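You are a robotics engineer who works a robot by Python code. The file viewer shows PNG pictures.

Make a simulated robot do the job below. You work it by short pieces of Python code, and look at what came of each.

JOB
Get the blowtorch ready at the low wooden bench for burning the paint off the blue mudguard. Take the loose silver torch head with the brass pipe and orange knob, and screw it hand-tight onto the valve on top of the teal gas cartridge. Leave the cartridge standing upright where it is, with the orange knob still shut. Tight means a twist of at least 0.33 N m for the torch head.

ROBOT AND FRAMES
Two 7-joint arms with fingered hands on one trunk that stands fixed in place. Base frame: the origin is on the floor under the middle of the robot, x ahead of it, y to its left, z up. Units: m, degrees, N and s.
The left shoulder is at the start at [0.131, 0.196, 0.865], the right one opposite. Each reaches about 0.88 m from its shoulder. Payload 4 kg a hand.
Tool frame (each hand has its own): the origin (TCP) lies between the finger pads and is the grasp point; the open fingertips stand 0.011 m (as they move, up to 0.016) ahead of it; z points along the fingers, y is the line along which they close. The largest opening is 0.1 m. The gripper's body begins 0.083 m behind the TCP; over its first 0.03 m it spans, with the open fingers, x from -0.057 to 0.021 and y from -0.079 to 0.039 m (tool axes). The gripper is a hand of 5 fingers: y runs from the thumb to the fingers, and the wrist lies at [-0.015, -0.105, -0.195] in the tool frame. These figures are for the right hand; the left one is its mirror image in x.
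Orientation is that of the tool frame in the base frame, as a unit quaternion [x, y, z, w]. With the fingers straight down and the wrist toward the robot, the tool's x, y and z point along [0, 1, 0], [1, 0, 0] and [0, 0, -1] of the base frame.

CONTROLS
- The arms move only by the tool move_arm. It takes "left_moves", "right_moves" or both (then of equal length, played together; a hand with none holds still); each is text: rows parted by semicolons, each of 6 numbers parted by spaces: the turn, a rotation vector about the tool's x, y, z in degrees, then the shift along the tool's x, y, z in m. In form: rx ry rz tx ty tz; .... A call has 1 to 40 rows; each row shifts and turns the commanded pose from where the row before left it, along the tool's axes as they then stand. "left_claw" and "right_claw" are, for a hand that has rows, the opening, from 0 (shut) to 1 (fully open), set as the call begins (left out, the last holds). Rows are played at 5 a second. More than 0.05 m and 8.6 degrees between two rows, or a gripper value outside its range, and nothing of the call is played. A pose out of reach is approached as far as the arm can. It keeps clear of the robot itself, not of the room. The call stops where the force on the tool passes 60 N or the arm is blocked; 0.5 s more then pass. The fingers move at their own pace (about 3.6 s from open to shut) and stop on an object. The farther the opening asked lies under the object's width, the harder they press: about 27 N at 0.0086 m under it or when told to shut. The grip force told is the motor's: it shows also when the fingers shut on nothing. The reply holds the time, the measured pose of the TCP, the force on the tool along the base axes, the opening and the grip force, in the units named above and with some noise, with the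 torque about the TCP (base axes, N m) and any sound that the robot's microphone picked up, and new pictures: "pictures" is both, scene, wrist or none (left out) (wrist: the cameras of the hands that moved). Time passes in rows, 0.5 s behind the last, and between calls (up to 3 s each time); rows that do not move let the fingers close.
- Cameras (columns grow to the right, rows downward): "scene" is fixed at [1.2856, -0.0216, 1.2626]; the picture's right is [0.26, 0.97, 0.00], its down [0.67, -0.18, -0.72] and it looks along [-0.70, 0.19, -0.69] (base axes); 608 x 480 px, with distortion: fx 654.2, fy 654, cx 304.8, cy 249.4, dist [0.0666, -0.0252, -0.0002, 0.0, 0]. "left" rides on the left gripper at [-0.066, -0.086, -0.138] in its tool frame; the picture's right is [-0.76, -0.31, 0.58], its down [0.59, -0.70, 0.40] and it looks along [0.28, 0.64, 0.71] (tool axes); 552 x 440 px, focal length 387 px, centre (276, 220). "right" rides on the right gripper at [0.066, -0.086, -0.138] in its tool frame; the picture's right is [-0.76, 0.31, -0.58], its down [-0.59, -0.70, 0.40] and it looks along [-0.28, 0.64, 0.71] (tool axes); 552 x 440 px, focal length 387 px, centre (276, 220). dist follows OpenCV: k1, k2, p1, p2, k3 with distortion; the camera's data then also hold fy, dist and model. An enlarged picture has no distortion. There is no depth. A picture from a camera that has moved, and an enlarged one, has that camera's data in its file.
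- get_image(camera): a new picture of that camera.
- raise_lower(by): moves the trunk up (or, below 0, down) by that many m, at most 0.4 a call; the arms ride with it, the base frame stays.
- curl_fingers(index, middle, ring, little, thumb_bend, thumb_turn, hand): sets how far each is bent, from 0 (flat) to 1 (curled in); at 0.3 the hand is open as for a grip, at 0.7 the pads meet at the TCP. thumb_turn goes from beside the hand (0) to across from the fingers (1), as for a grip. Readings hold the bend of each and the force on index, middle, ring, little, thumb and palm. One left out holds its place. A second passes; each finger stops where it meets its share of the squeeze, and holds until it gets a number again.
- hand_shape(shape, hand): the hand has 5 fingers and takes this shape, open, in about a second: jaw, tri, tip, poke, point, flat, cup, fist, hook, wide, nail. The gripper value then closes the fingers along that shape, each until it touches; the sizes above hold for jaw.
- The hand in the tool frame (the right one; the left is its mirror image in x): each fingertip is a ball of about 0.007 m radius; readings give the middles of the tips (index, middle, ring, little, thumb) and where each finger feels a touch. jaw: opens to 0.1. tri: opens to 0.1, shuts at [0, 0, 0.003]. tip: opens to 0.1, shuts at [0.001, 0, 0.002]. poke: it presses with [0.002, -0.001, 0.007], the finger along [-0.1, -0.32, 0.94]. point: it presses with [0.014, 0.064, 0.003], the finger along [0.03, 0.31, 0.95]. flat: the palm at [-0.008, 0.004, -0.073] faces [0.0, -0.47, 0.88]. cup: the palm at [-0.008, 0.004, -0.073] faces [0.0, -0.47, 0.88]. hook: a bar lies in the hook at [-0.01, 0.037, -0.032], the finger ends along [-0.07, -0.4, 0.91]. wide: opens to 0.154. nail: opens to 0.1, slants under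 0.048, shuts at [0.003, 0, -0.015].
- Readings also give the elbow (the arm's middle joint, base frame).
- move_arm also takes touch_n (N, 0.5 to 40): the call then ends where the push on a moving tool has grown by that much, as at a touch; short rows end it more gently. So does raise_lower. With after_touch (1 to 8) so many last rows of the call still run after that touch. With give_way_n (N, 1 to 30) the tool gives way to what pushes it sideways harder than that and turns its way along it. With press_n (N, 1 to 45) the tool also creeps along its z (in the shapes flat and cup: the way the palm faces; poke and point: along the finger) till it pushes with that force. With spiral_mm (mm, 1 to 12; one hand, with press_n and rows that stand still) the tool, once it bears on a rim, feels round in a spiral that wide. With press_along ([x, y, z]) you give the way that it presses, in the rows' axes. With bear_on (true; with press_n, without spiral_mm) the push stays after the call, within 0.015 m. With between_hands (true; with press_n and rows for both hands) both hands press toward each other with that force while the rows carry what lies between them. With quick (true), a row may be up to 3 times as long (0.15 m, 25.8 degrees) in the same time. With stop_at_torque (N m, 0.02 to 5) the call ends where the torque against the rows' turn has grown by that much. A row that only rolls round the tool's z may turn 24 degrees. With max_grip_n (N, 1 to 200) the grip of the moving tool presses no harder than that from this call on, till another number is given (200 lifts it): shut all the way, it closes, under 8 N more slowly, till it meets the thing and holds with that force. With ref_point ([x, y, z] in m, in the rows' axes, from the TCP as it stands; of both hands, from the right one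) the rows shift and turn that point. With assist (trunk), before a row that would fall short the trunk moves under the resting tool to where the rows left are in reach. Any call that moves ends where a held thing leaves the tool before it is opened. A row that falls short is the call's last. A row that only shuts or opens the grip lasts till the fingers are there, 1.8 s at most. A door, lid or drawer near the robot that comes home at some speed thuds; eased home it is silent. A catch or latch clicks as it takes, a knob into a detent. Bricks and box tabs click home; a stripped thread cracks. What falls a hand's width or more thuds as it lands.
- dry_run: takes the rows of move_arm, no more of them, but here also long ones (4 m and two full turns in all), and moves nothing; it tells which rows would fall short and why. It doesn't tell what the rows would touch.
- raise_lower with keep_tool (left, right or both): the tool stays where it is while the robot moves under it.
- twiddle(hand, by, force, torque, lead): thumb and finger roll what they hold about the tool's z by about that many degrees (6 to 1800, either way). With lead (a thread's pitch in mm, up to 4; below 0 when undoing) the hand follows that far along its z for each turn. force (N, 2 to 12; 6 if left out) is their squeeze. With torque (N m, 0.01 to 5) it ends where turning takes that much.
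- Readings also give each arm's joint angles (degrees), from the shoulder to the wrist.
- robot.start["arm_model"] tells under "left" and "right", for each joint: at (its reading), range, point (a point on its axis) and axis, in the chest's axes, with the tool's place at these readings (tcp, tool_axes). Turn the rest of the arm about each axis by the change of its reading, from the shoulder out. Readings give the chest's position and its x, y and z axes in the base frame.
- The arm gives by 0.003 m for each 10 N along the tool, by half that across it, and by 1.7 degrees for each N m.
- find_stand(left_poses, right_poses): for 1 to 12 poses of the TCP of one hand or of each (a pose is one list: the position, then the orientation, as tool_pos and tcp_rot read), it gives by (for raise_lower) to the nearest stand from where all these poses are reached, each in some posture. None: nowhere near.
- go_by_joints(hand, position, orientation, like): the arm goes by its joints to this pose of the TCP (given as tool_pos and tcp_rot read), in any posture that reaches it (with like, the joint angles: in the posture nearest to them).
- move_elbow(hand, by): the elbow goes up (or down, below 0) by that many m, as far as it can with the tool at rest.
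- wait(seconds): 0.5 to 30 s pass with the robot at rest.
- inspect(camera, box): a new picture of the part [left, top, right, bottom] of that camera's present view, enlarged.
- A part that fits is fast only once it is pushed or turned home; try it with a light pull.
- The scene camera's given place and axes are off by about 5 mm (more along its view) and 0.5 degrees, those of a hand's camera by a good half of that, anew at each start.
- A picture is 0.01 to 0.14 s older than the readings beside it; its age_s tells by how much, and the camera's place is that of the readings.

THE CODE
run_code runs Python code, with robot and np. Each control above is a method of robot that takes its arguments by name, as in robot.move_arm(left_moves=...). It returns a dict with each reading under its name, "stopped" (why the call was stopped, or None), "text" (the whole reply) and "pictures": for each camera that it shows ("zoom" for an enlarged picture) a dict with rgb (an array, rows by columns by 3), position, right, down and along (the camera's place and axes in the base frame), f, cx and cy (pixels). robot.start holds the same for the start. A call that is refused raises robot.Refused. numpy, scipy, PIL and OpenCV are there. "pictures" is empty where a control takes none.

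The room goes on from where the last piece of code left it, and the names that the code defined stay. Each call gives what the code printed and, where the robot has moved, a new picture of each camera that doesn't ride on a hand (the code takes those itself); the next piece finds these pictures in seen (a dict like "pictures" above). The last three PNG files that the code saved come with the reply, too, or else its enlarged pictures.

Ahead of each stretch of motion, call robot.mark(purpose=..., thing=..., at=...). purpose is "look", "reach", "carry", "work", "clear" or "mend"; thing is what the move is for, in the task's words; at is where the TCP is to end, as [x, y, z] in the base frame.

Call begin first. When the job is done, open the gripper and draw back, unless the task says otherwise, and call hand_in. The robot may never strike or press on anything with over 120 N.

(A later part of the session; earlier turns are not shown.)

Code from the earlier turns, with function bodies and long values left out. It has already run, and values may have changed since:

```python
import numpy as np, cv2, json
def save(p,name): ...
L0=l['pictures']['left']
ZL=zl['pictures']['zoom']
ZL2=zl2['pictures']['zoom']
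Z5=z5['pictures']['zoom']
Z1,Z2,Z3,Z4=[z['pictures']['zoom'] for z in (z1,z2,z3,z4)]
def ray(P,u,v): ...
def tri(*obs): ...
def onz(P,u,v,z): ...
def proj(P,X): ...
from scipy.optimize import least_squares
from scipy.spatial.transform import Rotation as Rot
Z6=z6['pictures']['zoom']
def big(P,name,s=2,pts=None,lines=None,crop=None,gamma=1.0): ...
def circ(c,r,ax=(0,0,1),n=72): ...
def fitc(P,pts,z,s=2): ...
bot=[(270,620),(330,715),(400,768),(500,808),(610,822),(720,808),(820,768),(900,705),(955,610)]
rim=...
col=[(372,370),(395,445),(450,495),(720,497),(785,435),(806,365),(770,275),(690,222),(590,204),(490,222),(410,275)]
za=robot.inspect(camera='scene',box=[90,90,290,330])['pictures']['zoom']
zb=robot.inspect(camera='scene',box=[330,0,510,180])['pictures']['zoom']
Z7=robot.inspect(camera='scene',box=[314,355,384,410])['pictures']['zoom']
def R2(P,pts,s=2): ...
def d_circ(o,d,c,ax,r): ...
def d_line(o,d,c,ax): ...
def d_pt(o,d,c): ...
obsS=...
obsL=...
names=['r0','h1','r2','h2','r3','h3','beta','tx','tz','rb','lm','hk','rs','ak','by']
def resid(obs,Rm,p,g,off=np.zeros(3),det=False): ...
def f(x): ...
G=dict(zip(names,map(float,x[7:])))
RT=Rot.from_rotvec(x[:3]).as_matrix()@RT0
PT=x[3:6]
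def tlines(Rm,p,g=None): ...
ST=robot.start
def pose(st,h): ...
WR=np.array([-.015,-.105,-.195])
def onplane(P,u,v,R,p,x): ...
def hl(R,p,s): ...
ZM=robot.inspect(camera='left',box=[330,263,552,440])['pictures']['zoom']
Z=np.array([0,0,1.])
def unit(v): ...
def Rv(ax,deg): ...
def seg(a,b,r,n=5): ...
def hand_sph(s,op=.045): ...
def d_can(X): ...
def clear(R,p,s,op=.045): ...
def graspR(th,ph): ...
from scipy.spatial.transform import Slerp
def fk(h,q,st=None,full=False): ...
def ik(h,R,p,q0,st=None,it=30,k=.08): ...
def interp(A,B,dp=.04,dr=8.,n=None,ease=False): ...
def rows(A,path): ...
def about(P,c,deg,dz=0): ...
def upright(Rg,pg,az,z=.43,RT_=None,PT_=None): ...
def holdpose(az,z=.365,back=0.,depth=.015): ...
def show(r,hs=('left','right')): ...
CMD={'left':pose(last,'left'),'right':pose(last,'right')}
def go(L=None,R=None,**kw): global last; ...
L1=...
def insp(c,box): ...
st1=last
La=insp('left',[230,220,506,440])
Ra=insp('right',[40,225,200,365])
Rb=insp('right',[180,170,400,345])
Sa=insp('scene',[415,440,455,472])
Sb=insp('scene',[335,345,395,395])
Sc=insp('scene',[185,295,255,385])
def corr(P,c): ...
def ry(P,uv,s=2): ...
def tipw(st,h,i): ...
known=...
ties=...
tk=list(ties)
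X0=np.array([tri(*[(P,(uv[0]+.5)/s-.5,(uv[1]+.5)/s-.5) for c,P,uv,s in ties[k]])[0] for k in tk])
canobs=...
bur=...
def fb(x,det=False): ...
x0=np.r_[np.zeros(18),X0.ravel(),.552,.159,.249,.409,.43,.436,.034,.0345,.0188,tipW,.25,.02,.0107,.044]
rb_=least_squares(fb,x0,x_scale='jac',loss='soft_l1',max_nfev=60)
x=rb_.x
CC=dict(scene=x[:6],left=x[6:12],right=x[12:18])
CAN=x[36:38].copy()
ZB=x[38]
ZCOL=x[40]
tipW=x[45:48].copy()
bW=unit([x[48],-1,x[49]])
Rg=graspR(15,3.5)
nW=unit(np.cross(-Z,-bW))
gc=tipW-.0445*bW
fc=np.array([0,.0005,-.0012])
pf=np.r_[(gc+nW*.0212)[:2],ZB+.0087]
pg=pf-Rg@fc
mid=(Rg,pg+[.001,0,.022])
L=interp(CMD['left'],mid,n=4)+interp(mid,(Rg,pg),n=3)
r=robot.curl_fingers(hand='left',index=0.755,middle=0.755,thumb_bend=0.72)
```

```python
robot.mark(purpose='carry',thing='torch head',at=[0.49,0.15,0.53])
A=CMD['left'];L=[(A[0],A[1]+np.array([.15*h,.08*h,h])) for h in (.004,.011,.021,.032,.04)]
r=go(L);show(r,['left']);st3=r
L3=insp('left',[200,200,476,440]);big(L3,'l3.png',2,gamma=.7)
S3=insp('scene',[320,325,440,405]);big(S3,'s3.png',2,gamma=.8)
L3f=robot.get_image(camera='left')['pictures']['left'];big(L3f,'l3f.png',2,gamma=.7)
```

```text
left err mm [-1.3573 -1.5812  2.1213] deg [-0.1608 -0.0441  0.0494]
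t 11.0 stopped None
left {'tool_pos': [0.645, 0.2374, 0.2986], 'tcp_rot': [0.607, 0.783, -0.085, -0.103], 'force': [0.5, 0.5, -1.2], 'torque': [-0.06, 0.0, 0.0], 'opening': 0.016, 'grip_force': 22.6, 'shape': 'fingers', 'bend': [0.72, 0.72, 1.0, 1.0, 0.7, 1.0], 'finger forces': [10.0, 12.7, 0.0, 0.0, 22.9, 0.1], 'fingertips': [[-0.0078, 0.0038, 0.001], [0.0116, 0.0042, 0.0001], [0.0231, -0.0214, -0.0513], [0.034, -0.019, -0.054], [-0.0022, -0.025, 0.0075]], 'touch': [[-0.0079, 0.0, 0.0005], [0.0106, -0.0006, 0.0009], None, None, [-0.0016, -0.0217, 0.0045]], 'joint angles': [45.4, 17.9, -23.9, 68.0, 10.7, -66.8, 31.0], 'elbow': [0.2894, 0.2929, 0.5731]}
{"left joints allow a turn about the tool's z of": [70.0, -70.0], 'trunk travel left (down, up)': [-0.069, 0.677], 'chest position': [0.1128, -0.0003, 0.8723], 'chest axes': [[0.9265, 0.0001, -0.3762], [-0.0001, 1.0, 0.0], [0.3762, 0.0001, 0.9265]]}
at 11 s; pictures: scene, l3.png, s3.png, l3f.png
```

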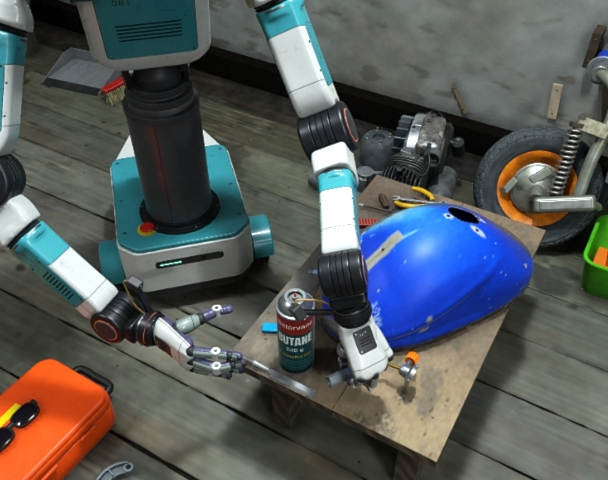

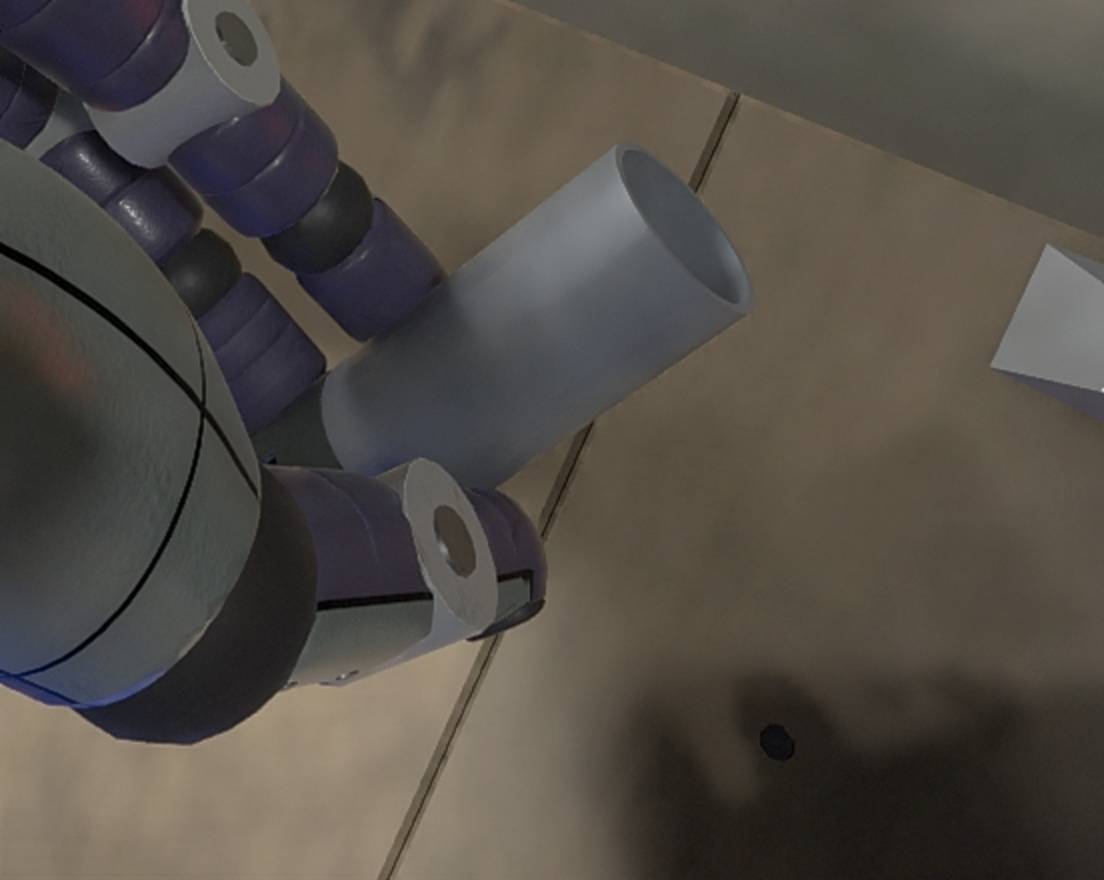

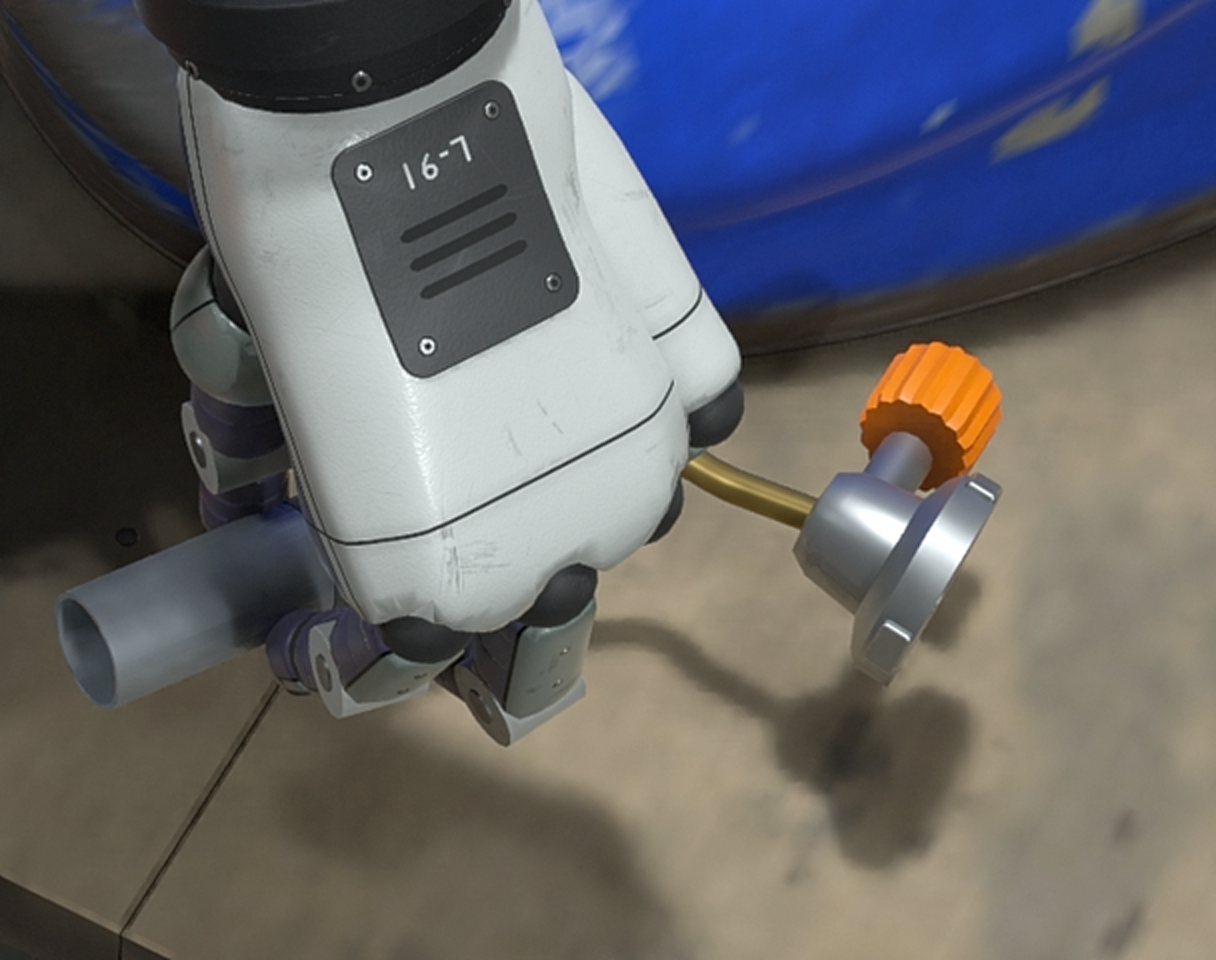

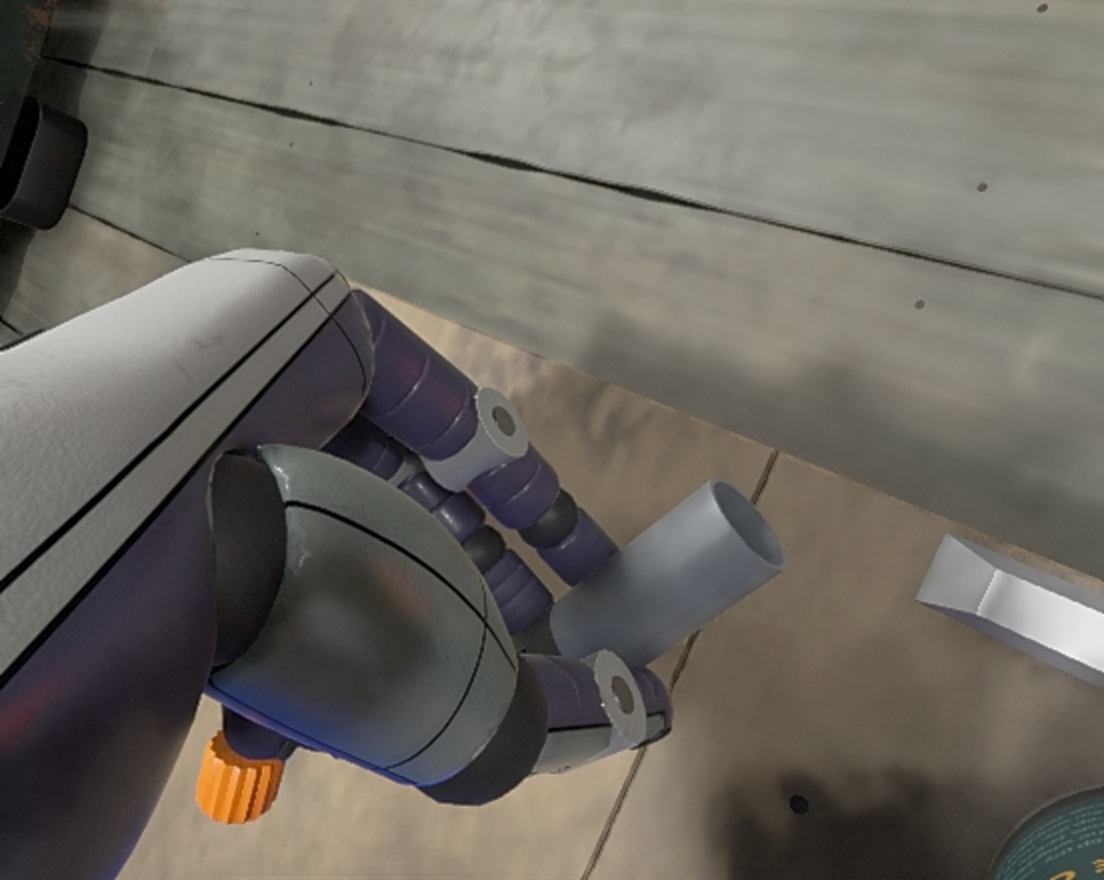

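```python
cS=lambda P:corr(P,CC['scene']);cL=lambda P:corr(P,CC['left']);cR=lambda P:corr(P,CC['right'])
def recorr(obs,P,Q):
    M=np.array([Q['right'],Q['down'],Q['along']]).T@np.linalg.inv(np.array([P['right'],P['down'],P['along']]).T)
    return {k:[(Q['position'],unit(M@d)) for o,d in v] for k,v in obs.items() if k!='pipe'}
def merge(*os_):
    D={}
    for o in os_:
        for k,v in o.items(): D.setdefault(k,[]).extend(v)
    return D
def mk(P,s=2,**kw): return {k:R2(P,v,s) for k,v in kw.items()}
oL=recorr({k:v for k,v in obsL.items() if k not in('bur','mid','tip')},ZL,cL(ZL))
O0=merge(recorr(obsS,Z3,cS(Z3)),oL,*[{k:R2({'l':cL,'r':cR}[c](P),pts)} for c,P,k,pts in bur if c!='s'])
def f(x):
    g=dict(zip(names,x[6:]));return np.array(resid(O0,Rot.from_rotvec(x[:3]).as_matrix()@RT,x[3:6],g))*1000
r_=least_squares(f,np.r_[0,0,0,PT,[G[k] for k in names]],x_scale='jac',loss='soft_l1',f_scale=.3,max_nfev=60)
x=r_.x;G=dict(zip(names,map(float,x[6:])));RT=Rot.from_rotvec(x[:3]).as_matrix()@RT;PT=x[3:6]
print(r_.cost,{k:round(v,4) for k,v in G.items()},'\n',RT,PT)
def fitpose(O,R0,p0):
    f=lambda x:np.array(resid(O,Rot.from_rotvec(x[:3]).as_matrix()@R0,x[3:6],G))*1000
    r=least_squares(f,np.r_[0,0,0,p0],x_scale=[.02]*3+[.001]*3,loss='soft_l1',f_scale=.4,max_nfev=80)
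    R=Rot.from_rotvec(r.x[:3]).as_matrix()@R0;print('cost',round(r.cost,2),'max',np.abs(r.fun).max().round(2));return R,r.x[3:6]
O3=merge(mk(cS(S3),tip=[(66,593),(55,615),(70,675),(108,708),(117,685),(100,630)],b0=[(887,686),(1002,489),(950,585)],b1=[(851,660),(880,590),(925,520),(968,476)],t=[(793,549),(835,475)],n=[(921,500),(890,550),(856,612)],stem=[(868,465),(884,440),(916,490),(929,468)]),
 mk(cL(L3),tip=[(628,145),(612,162),(640,232),(700,296),(735,314),(752,297),(725,225),(680,173)],mid=[(327,372),(321,400),(330,445)],bur=[(450,275),(580,176),(540,456),(700,342)]))
Rl,pl=pose(st3,'left');Q=Rv(nW,-6)@Rv(Z,2);g3=pl+Rl@np.array([0,-.011,.002])
R3,P3=fitpose(O3,Q@RT,g3+Q@(PT-gc));print(R3,P3,np.degrees(Rot.from_matrix(R3@RT.T).as_rotvec()))
big(cS(S3),'s3.png',2,gamma=.8,lines=tlines(R3,P3));big(cL(L3f),'l3f.png',2,gamma=.7,lines=tlines(R3,P3))
HR,HP=Rl.T@R3,Rl.T@(P3-pl);print(HR,HP)
```

```text
1.8791945069506313 {'r0': 0.0196, 'h1': 0.0072, 'r2': 0.0117, 'h2': 0.011, 'r3': 0.0081, 'h3': 0.0261, 'beta': 1.053, 'tx': 0.0943, 'tz': 0.1186, 'rb': 0.0107, 'lm': 0.0444, 'hk': 0.0178, 'rs': 0.0048, 'ak': -0.4247, 'by': 0.1583} 
 [[ 0.6517  0.2276 -0.7236]
 [-0.7264 -0.0875 -0.6817]
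 [-0.2184  0.9698  0.1083]] [0.6557 0.3369 0.2683]
cost 1.77 max 1.27
[[ 0.6542  0.2159 -0.7249]
 [-0.7397 -0.0173 -0.6727]
 [-0.1578  0.9763  0.1484]] [0.669  0.3419 0.2969] [-4.1253 -0.6903  0.0196]
[[-0.8836 -0.0121 -0.468 ]
 [ 0.468  -0.0549 -0.882 ]
 [-0.015  -0.9984  0.0542]] [ 0.0954  0.0488 -0.0055]
at 11 s; pictures: s3.png, l3f.png
```

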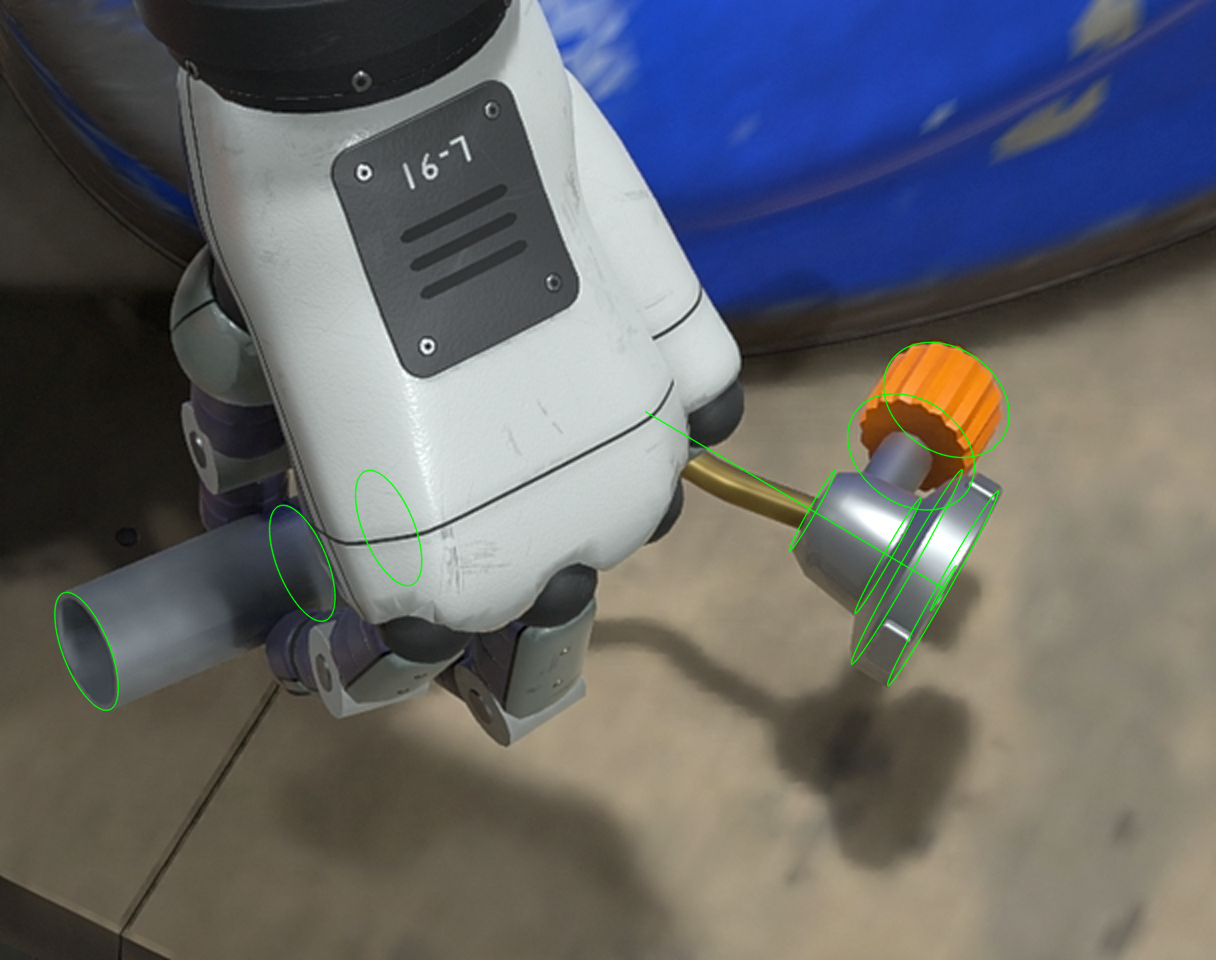

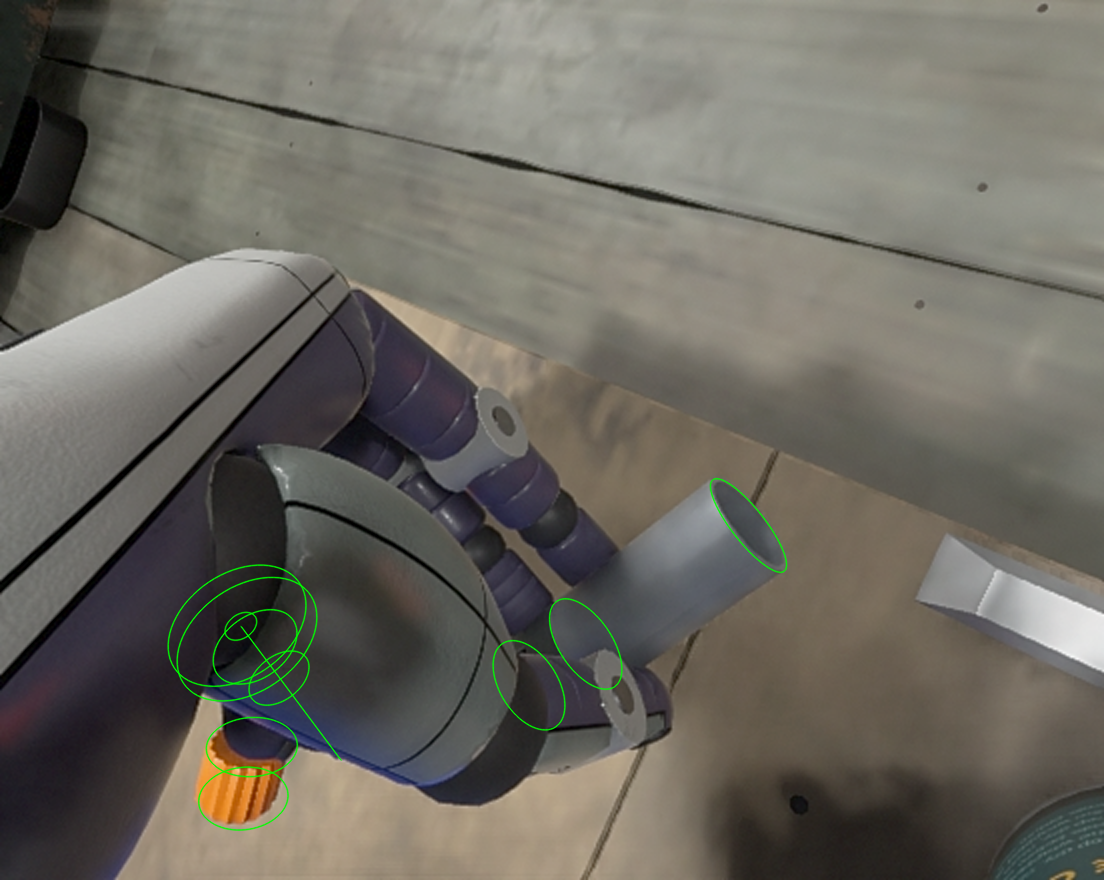

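```python
from scipy.interpolate import PchipInterpolator as PC
kdT=np.array([-np.cos(G['ak']),np.sin(G['ak']),0]);bT=unit([np.sin(G['beta']),G['by'],np.cos(G['beta'])]);tipT=np.array([G['tx'],0,G['tz']])
TS=np.array([np.r_[c,.004] for c in circ([0,0,.004],.017,n=8)]+seg([0,0,.018],kdT*.04+[0,0,.018],.012)+seg(tipT,tipT-.062*bT,.011))
def up(az,z,HR_=None,HP_=None):
    HR_=HR if HR_ is None else HR_;HP_=HP if HP_ is None else HP_
    R=HR_.T;p=-HR_.T@HP_+np.r_[CAN,z];w=p+R@(WR*[-1,1,1])
    return about((R,p),CAN,az-np.degrees(np.arctan2(w[1]-CAN[1],w[0]-CAN[0])))
def wsph(P,s,op):
    S=np.concatenate(list(hand_sph(s,op).values()));return np.c_[P[1]+S[:,:3]@P[0].T,S[:,3]]
def tsph(P): return np.c_[P[1]+(HP+TS[:,:3]@HR.T)@P[0].T,TS[:,3]]
def dss(A,B): return float((np.linalg.norm(A[:,None,:3]-B[None,:,:3],axis=2)-A[:,None,3]-B[None,:,3]).min())
A=CMD['left'];B=up(280,.452);n=24;ts=np.linspace(0,1,n+1)[1:]
b0=A[1]+A[0]@HP;b1=B[1]+B[0]@HP
sl=Slerp([0,1],Rot.from_matrix([A[0],B[0]]));print(np.degrees(Rot.from_matrix(A[0].T@B[0]).magnitude()))
fr=PC([0,.1,.25,.85,1],[0,.005,.13,.9,1]);fxy=PC([0,.2,.5,.85,1],[0,.01,.4,.96,1]);fz=PC([0,.05,.3,.55,.8,1],[b0[2],b0[2]+.012,.43,.478,.475,b1[2]])
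L=[]
for t in ts:
    R=sl(float(np.clip(fr(t),0,1))).as_matrix();b=np.r_[(b0+(b1-b0)*fxy(t))[:2],fz(t)];L.append((R,b-R@HP))
HOLD=holdpose(90,z=.368,depth=.012);fh=PC([0,.35,.45,.9,1],[0,0,.08,.95,1]);Ar=CMD['right']
Rr_=[(HOLD[0],Ar[1]+(HOLD[1]-Ar[1])*fh(t)) for t in ts]
for P,Q in zip(L,Rr_):
    T=tsph(P);print(P[1],min(clear(*P,-1,.04).values()),round(float((d_can(T[:,:3])-T[:,3]).min()),3),round(dss(wsph(P,-1,.04),wsph(Q,1,.1)),3),min(clear(*Q,1,.1).values()))
print([round(dss(wsph(up(a,.43),-1,.04),wsph(HOLD,1,.067)),3) for a in range(290,150,-10)])
ext=[up(a,.43) for a in range(280,40,-20)]
print(robot.dry_run(left_moves=rows(A,L+ext),right_moves=rows(Ar,Rr_+[HOLD]*len(ext)))['text'])
print(max(np.linalg.norm([float(v) for v in s.split()[:3]]) for s in rows(A,L).split(';')))
```

```text
130.55668742366186
[0.6461 0.2389 0.3061] 0.046 0.058 0.116 0.078
[0.6455 0.2388 0.3209] 0.054 0.057 0.126 0.078
[0.6438 0.2387 0.3417] 0.053 0.055 0.141 0.078
[0.6385 0.2395 0.3659] 0.052 0.049 0.161 0.078
[0.6312 0.2411 0.391 ] 0.054 0.04 0.172 0.078
[0.622  0.24   0.4143] 0.051 0.029 0.175 0.078
[0.6107 0.2356 0.4327] 0.052 0.023 0.17 0.078
[0.5972 0.2292 0.4469] 0.053 0.019 0.165 0.078
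[0.5826 0.2219 0.4615] 0.042 0.021 0.16 0.077
[0.5677 0.2146 0.476 ] 0.036 0.032 0.153 0.073
[0.5537 0.2081 0.4896] 0.034 0.049 0.148 0.068
[0.5414 0.2031 0.5015] 0.04 0.067 0.146 0.062
[0.5301 0.1981 0.5108] 0.047 0.08 0.143 0.054
[0.5189 0.1912 0.5177] 0.054 0.074 0.137 0.045
[0.5085 0.1831 0.5246] 0.058 0.06 0.132 0.036
[0.4992 0.1745 0.5311] 0.059 0.049 0.128 0.028
[0.4916 0.1659 0.5372] 0.059 0.042 0.128 0.021
[0.4859 0.1583 0.5425] 0.062 0.037 0.116 0.016
[0.4823 0.1523 0.547 ] 0.066 0.035 0.102 0.014
[0.4812 0.1489 0.5499] 0.068 0.035 0.093 0.013
[0.4822 0.1482 0.5499] 0.067 0.032 0.086 0.014
[0.4836 0.1477 0.5478] 0.064 0.029 0.08 0.013
[0.4853 0.1476 0.5443] 0.06 0.024 0.074 0.011
[0.4877 0.1484 0.54  ] 0.054 0.02 0.069 0.009
[0.053, 0.052, 0.055, 0.058, 0.06, 0.065, 0.071, 0.078, 0.082, 0.082, 0.083, 0.084, 0.086, 0.084]
every row is in reach
left fingertips at the last pose, as now bent (base frame): [[0.607, 0.12, 0.52], [0.593, 0.129, 0.511], [0.599, 0.185, 0.525], [0.593, 0.192, 0.517], [0.588, 0.125, 0.543]]
right fingertips at the last pose, as now bent (base frame): [[0.603, 0.17, 0.375], [0.605, 0.174, 0.358], [0.605, 0.17, 0.341], [0.601, 0.149, 0.326], [0.49, 0.173, 0.369]]
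8.034420453274771
at 11 s; pictures: scene
```

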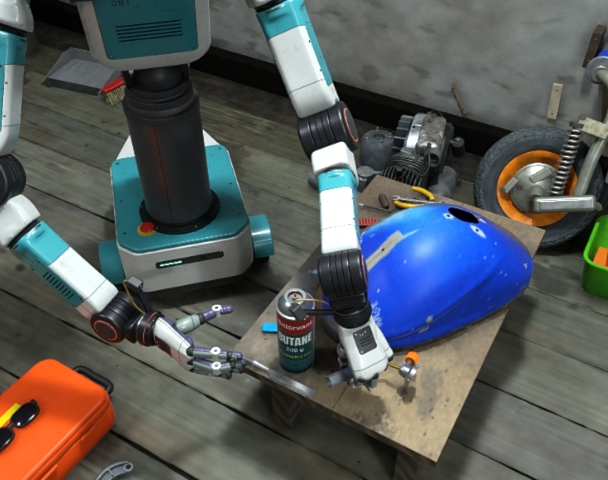

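```python
bl=PC([0,.33,.7,1],[0,1,0,0])
L=[(P[0],P[1]+np.array([.008,.012,.008])*bl(t)) for P,t in zip(L,ts)]
print(min(float((d_can(tsph(P)[:,:3])-TS[:,3]).min()) for P in L[:18]),min(min(clear(*P,-1,.04).values()) for P in L))
d=robot.dry_run(left_moves=rows(A,L),right_moves=rows(Ar,Rr_))['text'];print(d[:200])
if d.startswith('every'):
    robot.mark(purpose='carry',thing='torch head',at=L[-1][1].tolist())
    r=go(L,Rr_,pictures='wrist');show(r);st4=r
    Rl,pl=pose(r,'left');Ls=tlines(Rl@HR,pl+Rl@HP)+[circ(np.r_[CAN,z],rr) for z,rr in ((.409,.0346),(ZCOL,.0188))]
    big(cR(r['pictures']['right']),'r4.png',2,lines=Ls);big(cL(r['pictures']['left']),'l4.png',2,gamma=.7,lines=Ls);big(cS(insp('scene',[220,190,380,390])),'s4.png',2,lines=Ls)
```

```text
0.033837174899103 0.045
every row is in reach
left fingertips at the last pose, as now bent (base frame): [[0.477, 0.147, 0.541], [0.494, 0.149, 0.532], [0.525, 0.102, 0.547], [0.534, 0.1, 0.539], [0.495, 0.154, 0.564]]
righ
left err mm [-1.7373 -2.0927  1.5398] deg [ 0.0601 -0.0382 -0.0235]
right err mm [-0.5619 -0.3859  1.5   ] deg [-0.2292 -0.2292  0.    ]
t 16.2 stopped None
left {'tool_pos': [0.486, 0.1463, 0.5415], 'tcp_rot': [-0.679, 0.109, 0.234, 0.688], 'force': [-0.9, -0.3, 1.7], 'torque': [0.02, -0.04, 0.0], 'opening': 0.0167, 'grip_force': 24.1, 'shape': 'fingers', 'bend': [0.71, 0.67, 1.0, 1.0, 0.7, 1.0], 'finger forces': [9.8, 13.9, 0.1, 0.0, 24.6, 0.1], 'fingertips': [[-0.0084, 0.0054, 0.0018], [0.0135, 0.0108, 0.0035], [0.0231, -0.0214, -0.0513], [0.034, -0.019, -0.054], [0.0068, -0.0217, 0.0044]], 'touch': [[-0.0072, 0.0018, 0.0023], [0.0147, 0.0071, 0.0041], None, None, [0.0055, -0.0166, 0.0048]], 'joint angles': [103.3, 4.4, -123.2, 73.2, 100.4, -115.4, -23.5], 'elbow': [0.4702, 0.1968, 0.797]}
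right {'tool_pos': [0.5478, 0.1696, 0.3695], 'tcp_rot': [0.5, 0.502, 0.5, -0.498], 'force': [0.4, 0.4, -0.7], 'torque': [0.01, -0.01, 0.01], 'opening': 0.0996, 'grip_force': 0.0, 'shape': 'jaw', 'bend': [0.3, 0.3, 0.3, 0.3, 0.3, 0.98], 'finger forces': [0.2, 0.0, 0.0, 0.0, 0.0, 0.0], 'fingertips': [[0.0066, 0.0554, 0.0001], [-0.0114, 0.0572, 0.0036], [-0.0277, 0.0572, 0.0001], [-0.0432, 0.053, -0.0215], [0.0001, -0.0576, 0.0033]], 'joint angles': [48.8, 8.0, -79.2, 50.8, -140.7, -36.0, -93.7], 'elbow': [0.2915, -0.2157, 0.5596]}
{"left joints allow a turn about the tool's z of": [30.0, -100.0], "right joints allow a turn about the tool's z of": [130.0, -20.0], 'trunk travel left (down, up)': [-0.069, 0.677], 'chest position': [0.1125, -0.0004, 0.8727], 'chest axes': [[0.9269, 0.0, -0.3754], [0.0, 1.0, 0.0], [0.3754, 0.0, 0.9269]]}
at 16 s; pictures: scene, r4.png, l4.png, s4.png
```

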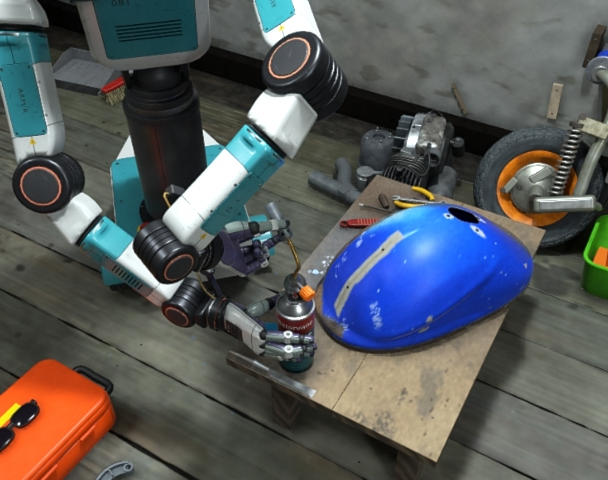

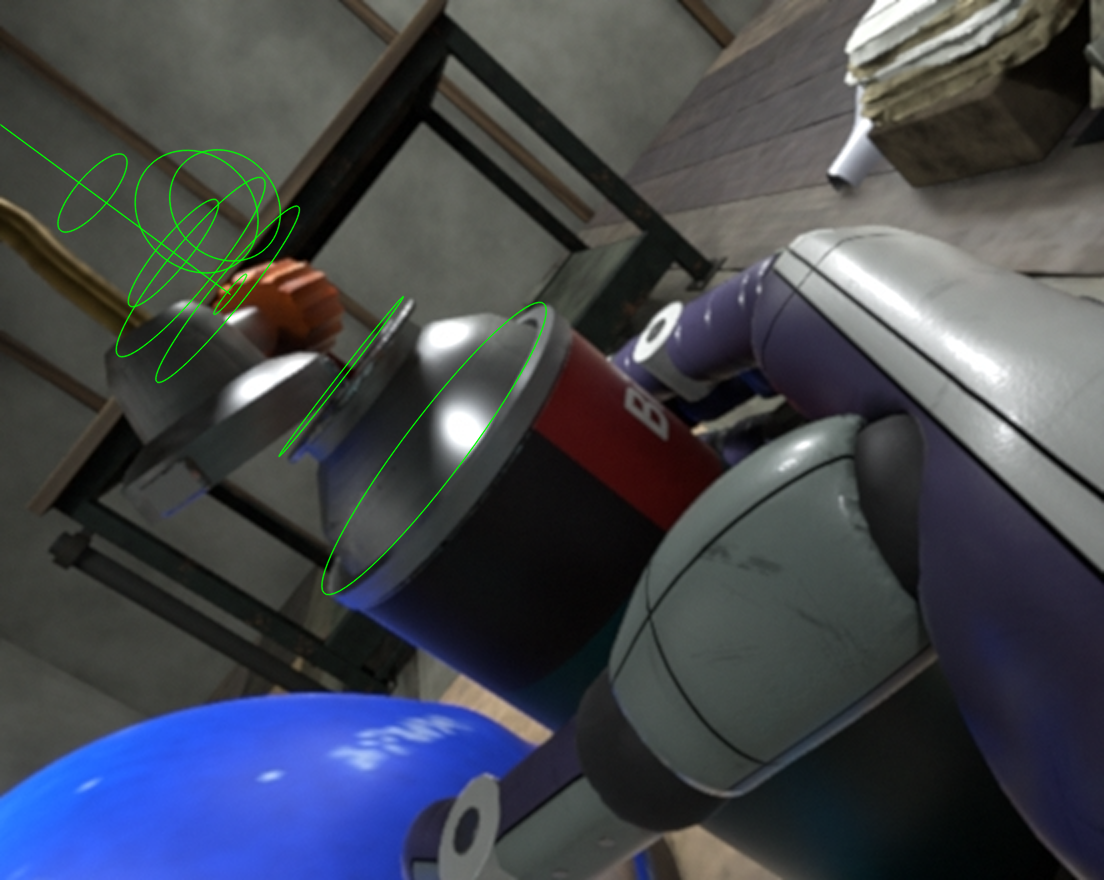

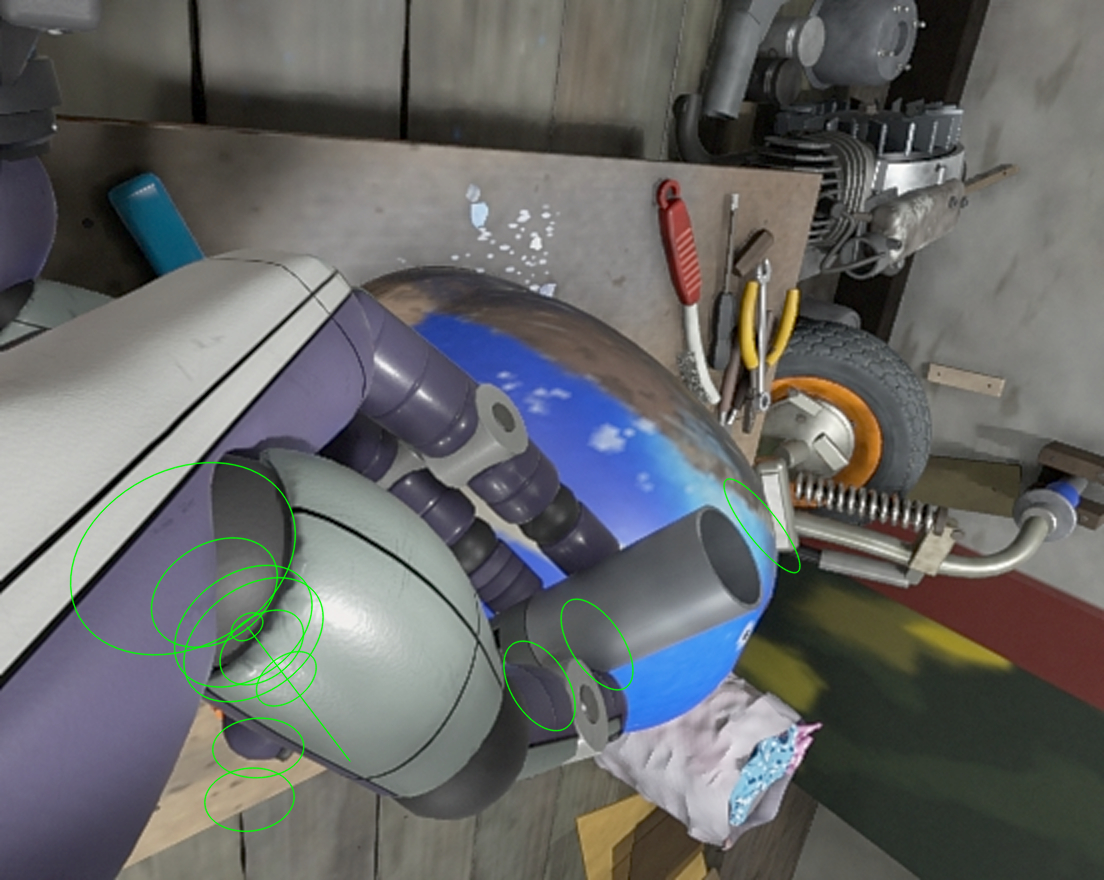

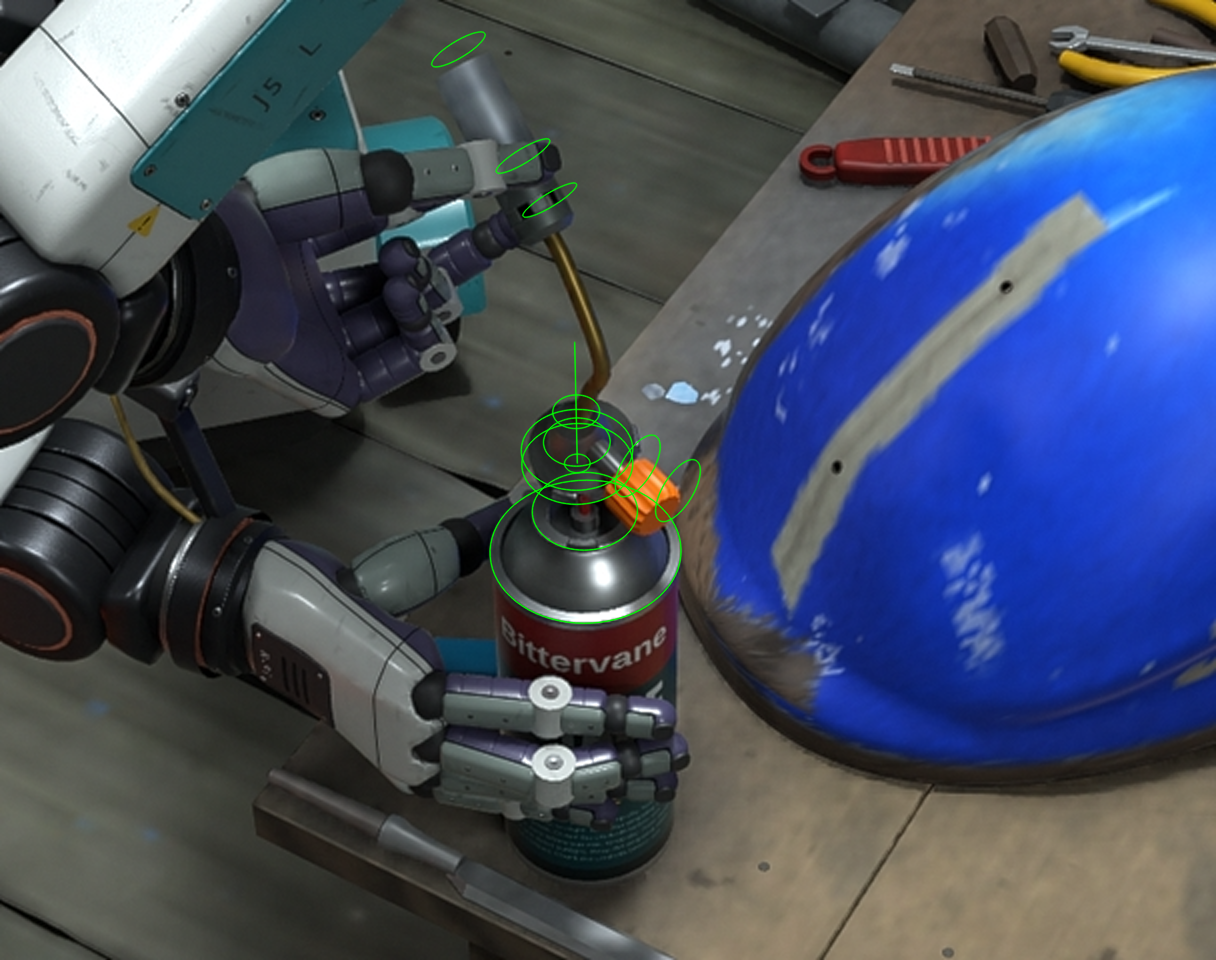

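```python
R4=cR(insp('right',[0,80,250,280]));big(R4,'r4.png',2,gamma=.6)
L4=cL(insp('left',[200,200,420,400]));big(L4,'l4.png',2,gamma=.6)
S4=cS(insp('scene',[266,262,326,316]));big(S4,'s4.png',2,gamma=.6)
S4b=cS(insp('scene',[250,192,320,252]))
```

```text
at 16 s; pictures: r4.png, l4.png, s4.png
```

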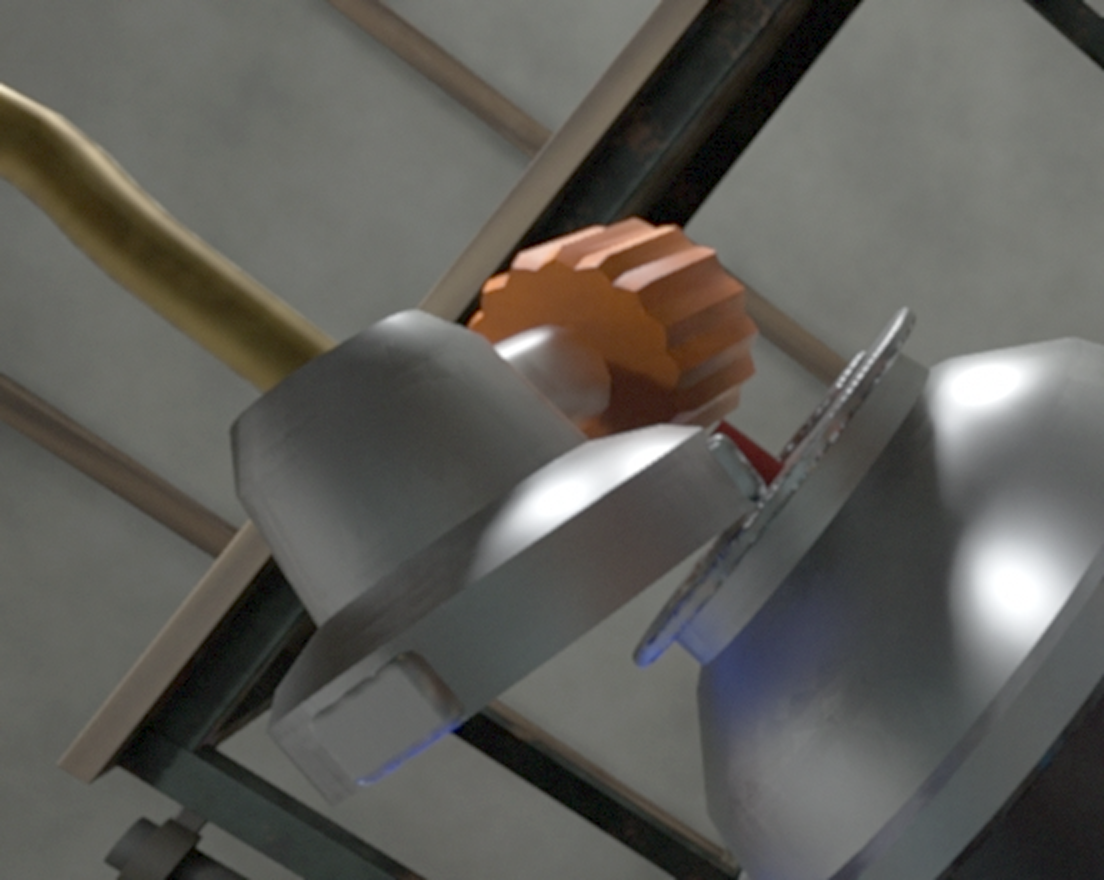

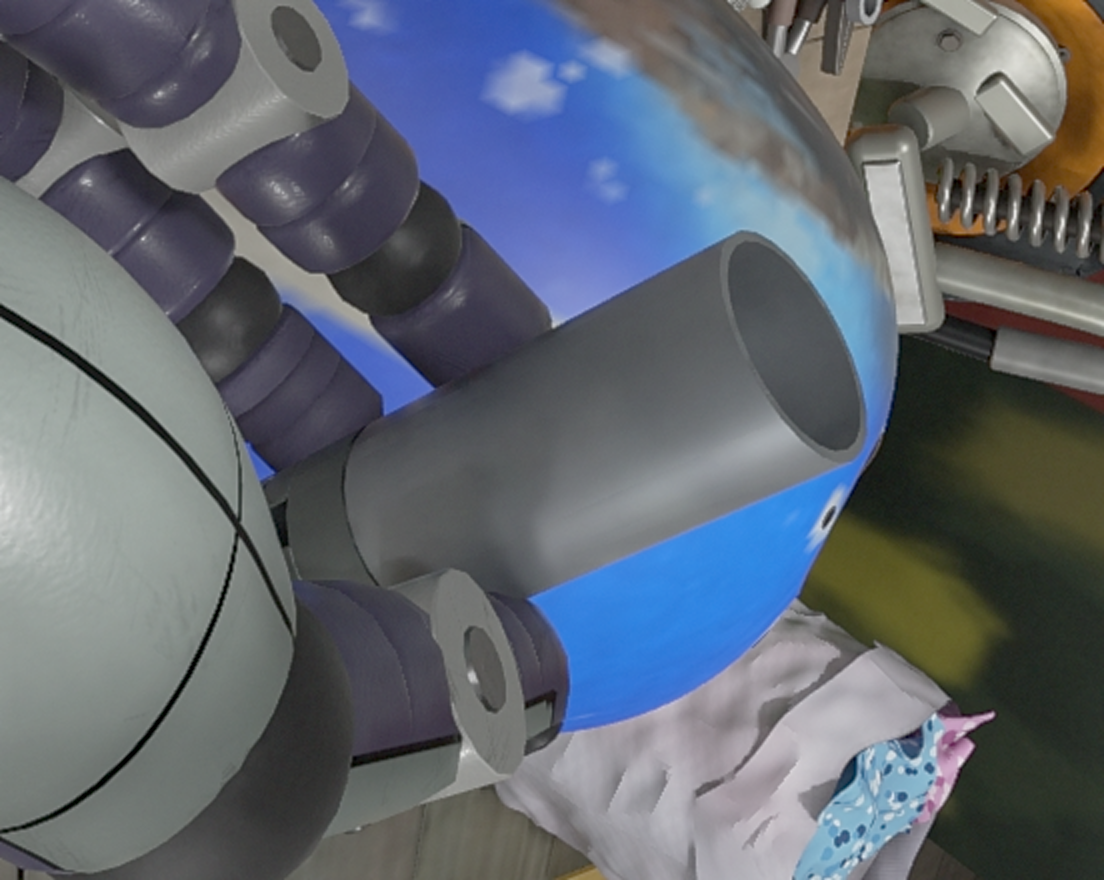

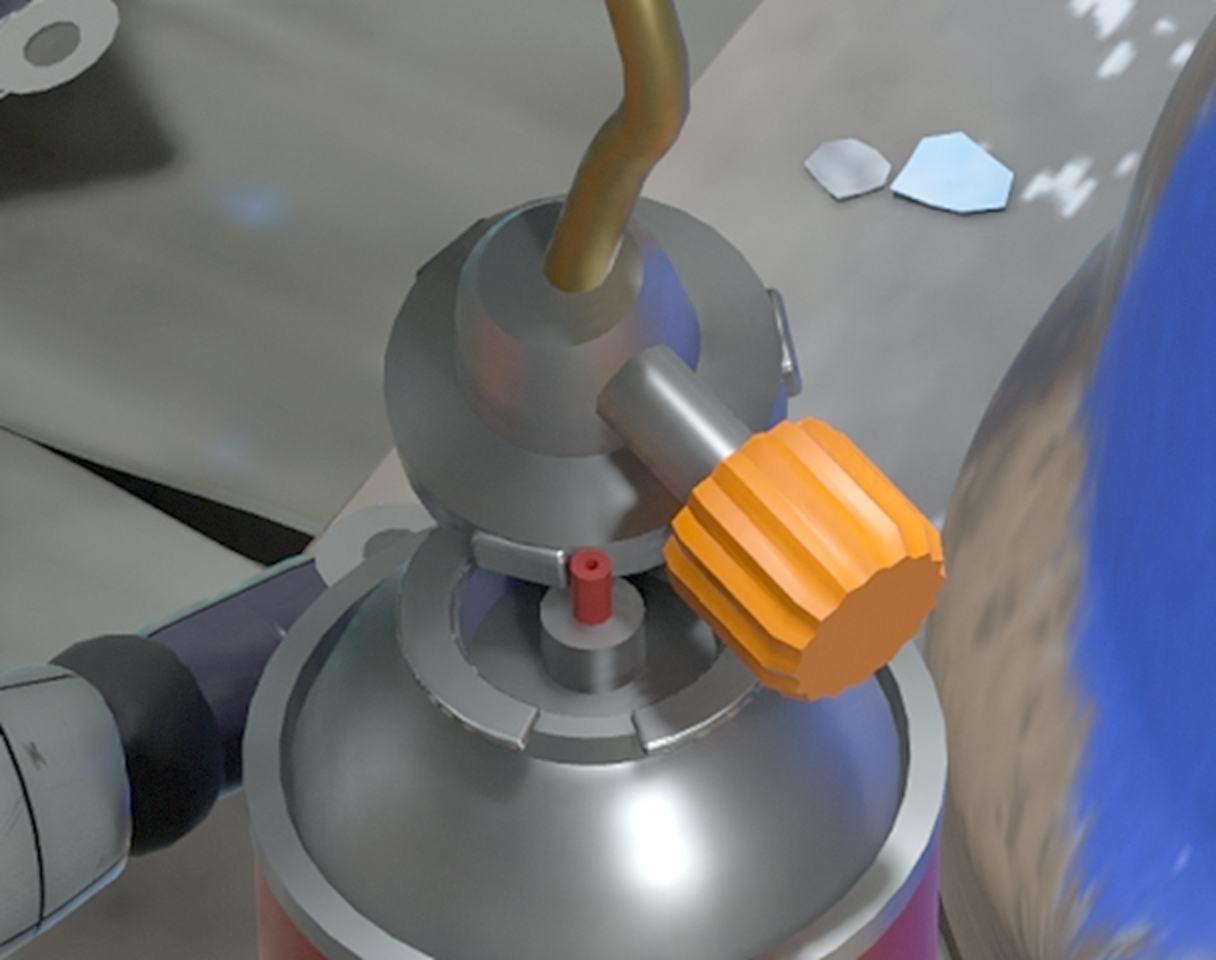

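```python
robot.mark(purpose='reach',thing='gas cartridge',at=HOLD[1].tolist())
r=go(None,[CMD['right']],right_claw=0.0);show(r);st5=r
R5=cR(insp('right',[0,80,300,320]));big(R5,'r5.png',2,gamma=.6)
S5=cS(insp('scene',[240,262,350,382]));big(S5,'s5.png',2,gamma=.6,lines=[circ(np.r_[CAN,z],rr) for z,rr in ((ZB,.0338),(.409,.0346),(ZCOL,.0188))])
```

```text
right err mm [-0.1619 -0.4859  1.6   ] deg [-0.1146 -0.2292  0.1146]
t 19.3 stopped None
left {'tool_pos': [0.4859, 0.1463, 0.5413], 'tcp_rot': [-0.679, 0.108, 0.235, 0.687], 'force': [-1.1, 0.1, 1.5], 'mean force': [-1.09, -0.1, 2.09], 'torque': [0.02, -0.03, 0.01], 'opening': 0.0167, 'grip_force': 24.9, 'shape': 'fingers', 'bend': [0.71, 0.67, 1.0, 1.0, 0.7, 1.0], 'finger forces': [9.4, 14.0, 0.1, 0.0, 24.9, 0.1], 'fingertips': [[-0.0084, 0.0054, 0.0018], [0.0135, 0.0108, 0.0035], [0.0231, -0.0214, -0.0513], [0.034, -0.019, -0.054], [0.0068, -0.0217, 0.0044]], 'touch': [[-0.0067, 0.0024, 0.0025], [0.0149, 0.007, 0.0039], None, None, [0.0063, -0.0171, 0.0049]], 'joint angles': [103.3, 4.5, -123.1, 73.3, 100.3, -115.4, -23.4], 'elbow': [0.4681, 0.1959, 0.7974]}
right {'tool_pos': [0.5482, 0.1695, 0.3696], 'tcp_rot': [0.499, 0.502, 0.5, -0.499], 'force': [1.0, 0.2, 0.0], 'mean force': [0.69, 0.13, 0.13], 'torque': [0.07, -0.03, 0.04], 'opening': 0.0598, 'grip_force': 27.0, 'shape': 'jaw', 'bend': [0.42, 0.48, 0.46, 0.4, 0.47, 1.0], 'finger forces': [19.3, 7.5, 3.0, 0.0, 25.7, 0.0], 'fingertips': [[0.0058, 0.0418, 0.0038], [-0.0114, 0.0351, 0.0037], [-0.0278, 0.0373, 0.0013], [-0.0441, 0.045, -0.016], [0.0, -0.0349, 0.0035]], 'touch': [[0.0063, 0.0331, -0.0197], [-0.0109, 0.0324, -0.0008], [-0.0278, 0.0331, -0.004], None, [0.0007, -0.0315, 0.0002]], 'joint angles': [48.9, 7.9, -79.4, 50.6, -140.8, -36.2, -93.4], 'elbow':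 [0.2923, -0.2138, 0.5609]}
{"right joints allow a turn about the tool's z of": [130.0, -20.0], 'trunk travel left (down, up)': [-0.069, 0.677], 'chest position': [0.1126, -0.0004, 0.8726], 'chest axes': [[0.9268, 0.0, -0.3756], [0.0, 1.0, 0.0], [0.3756, 0.0, 0.9268]]}
at 19 s; pictures: scene, r5.png, s5.png
```

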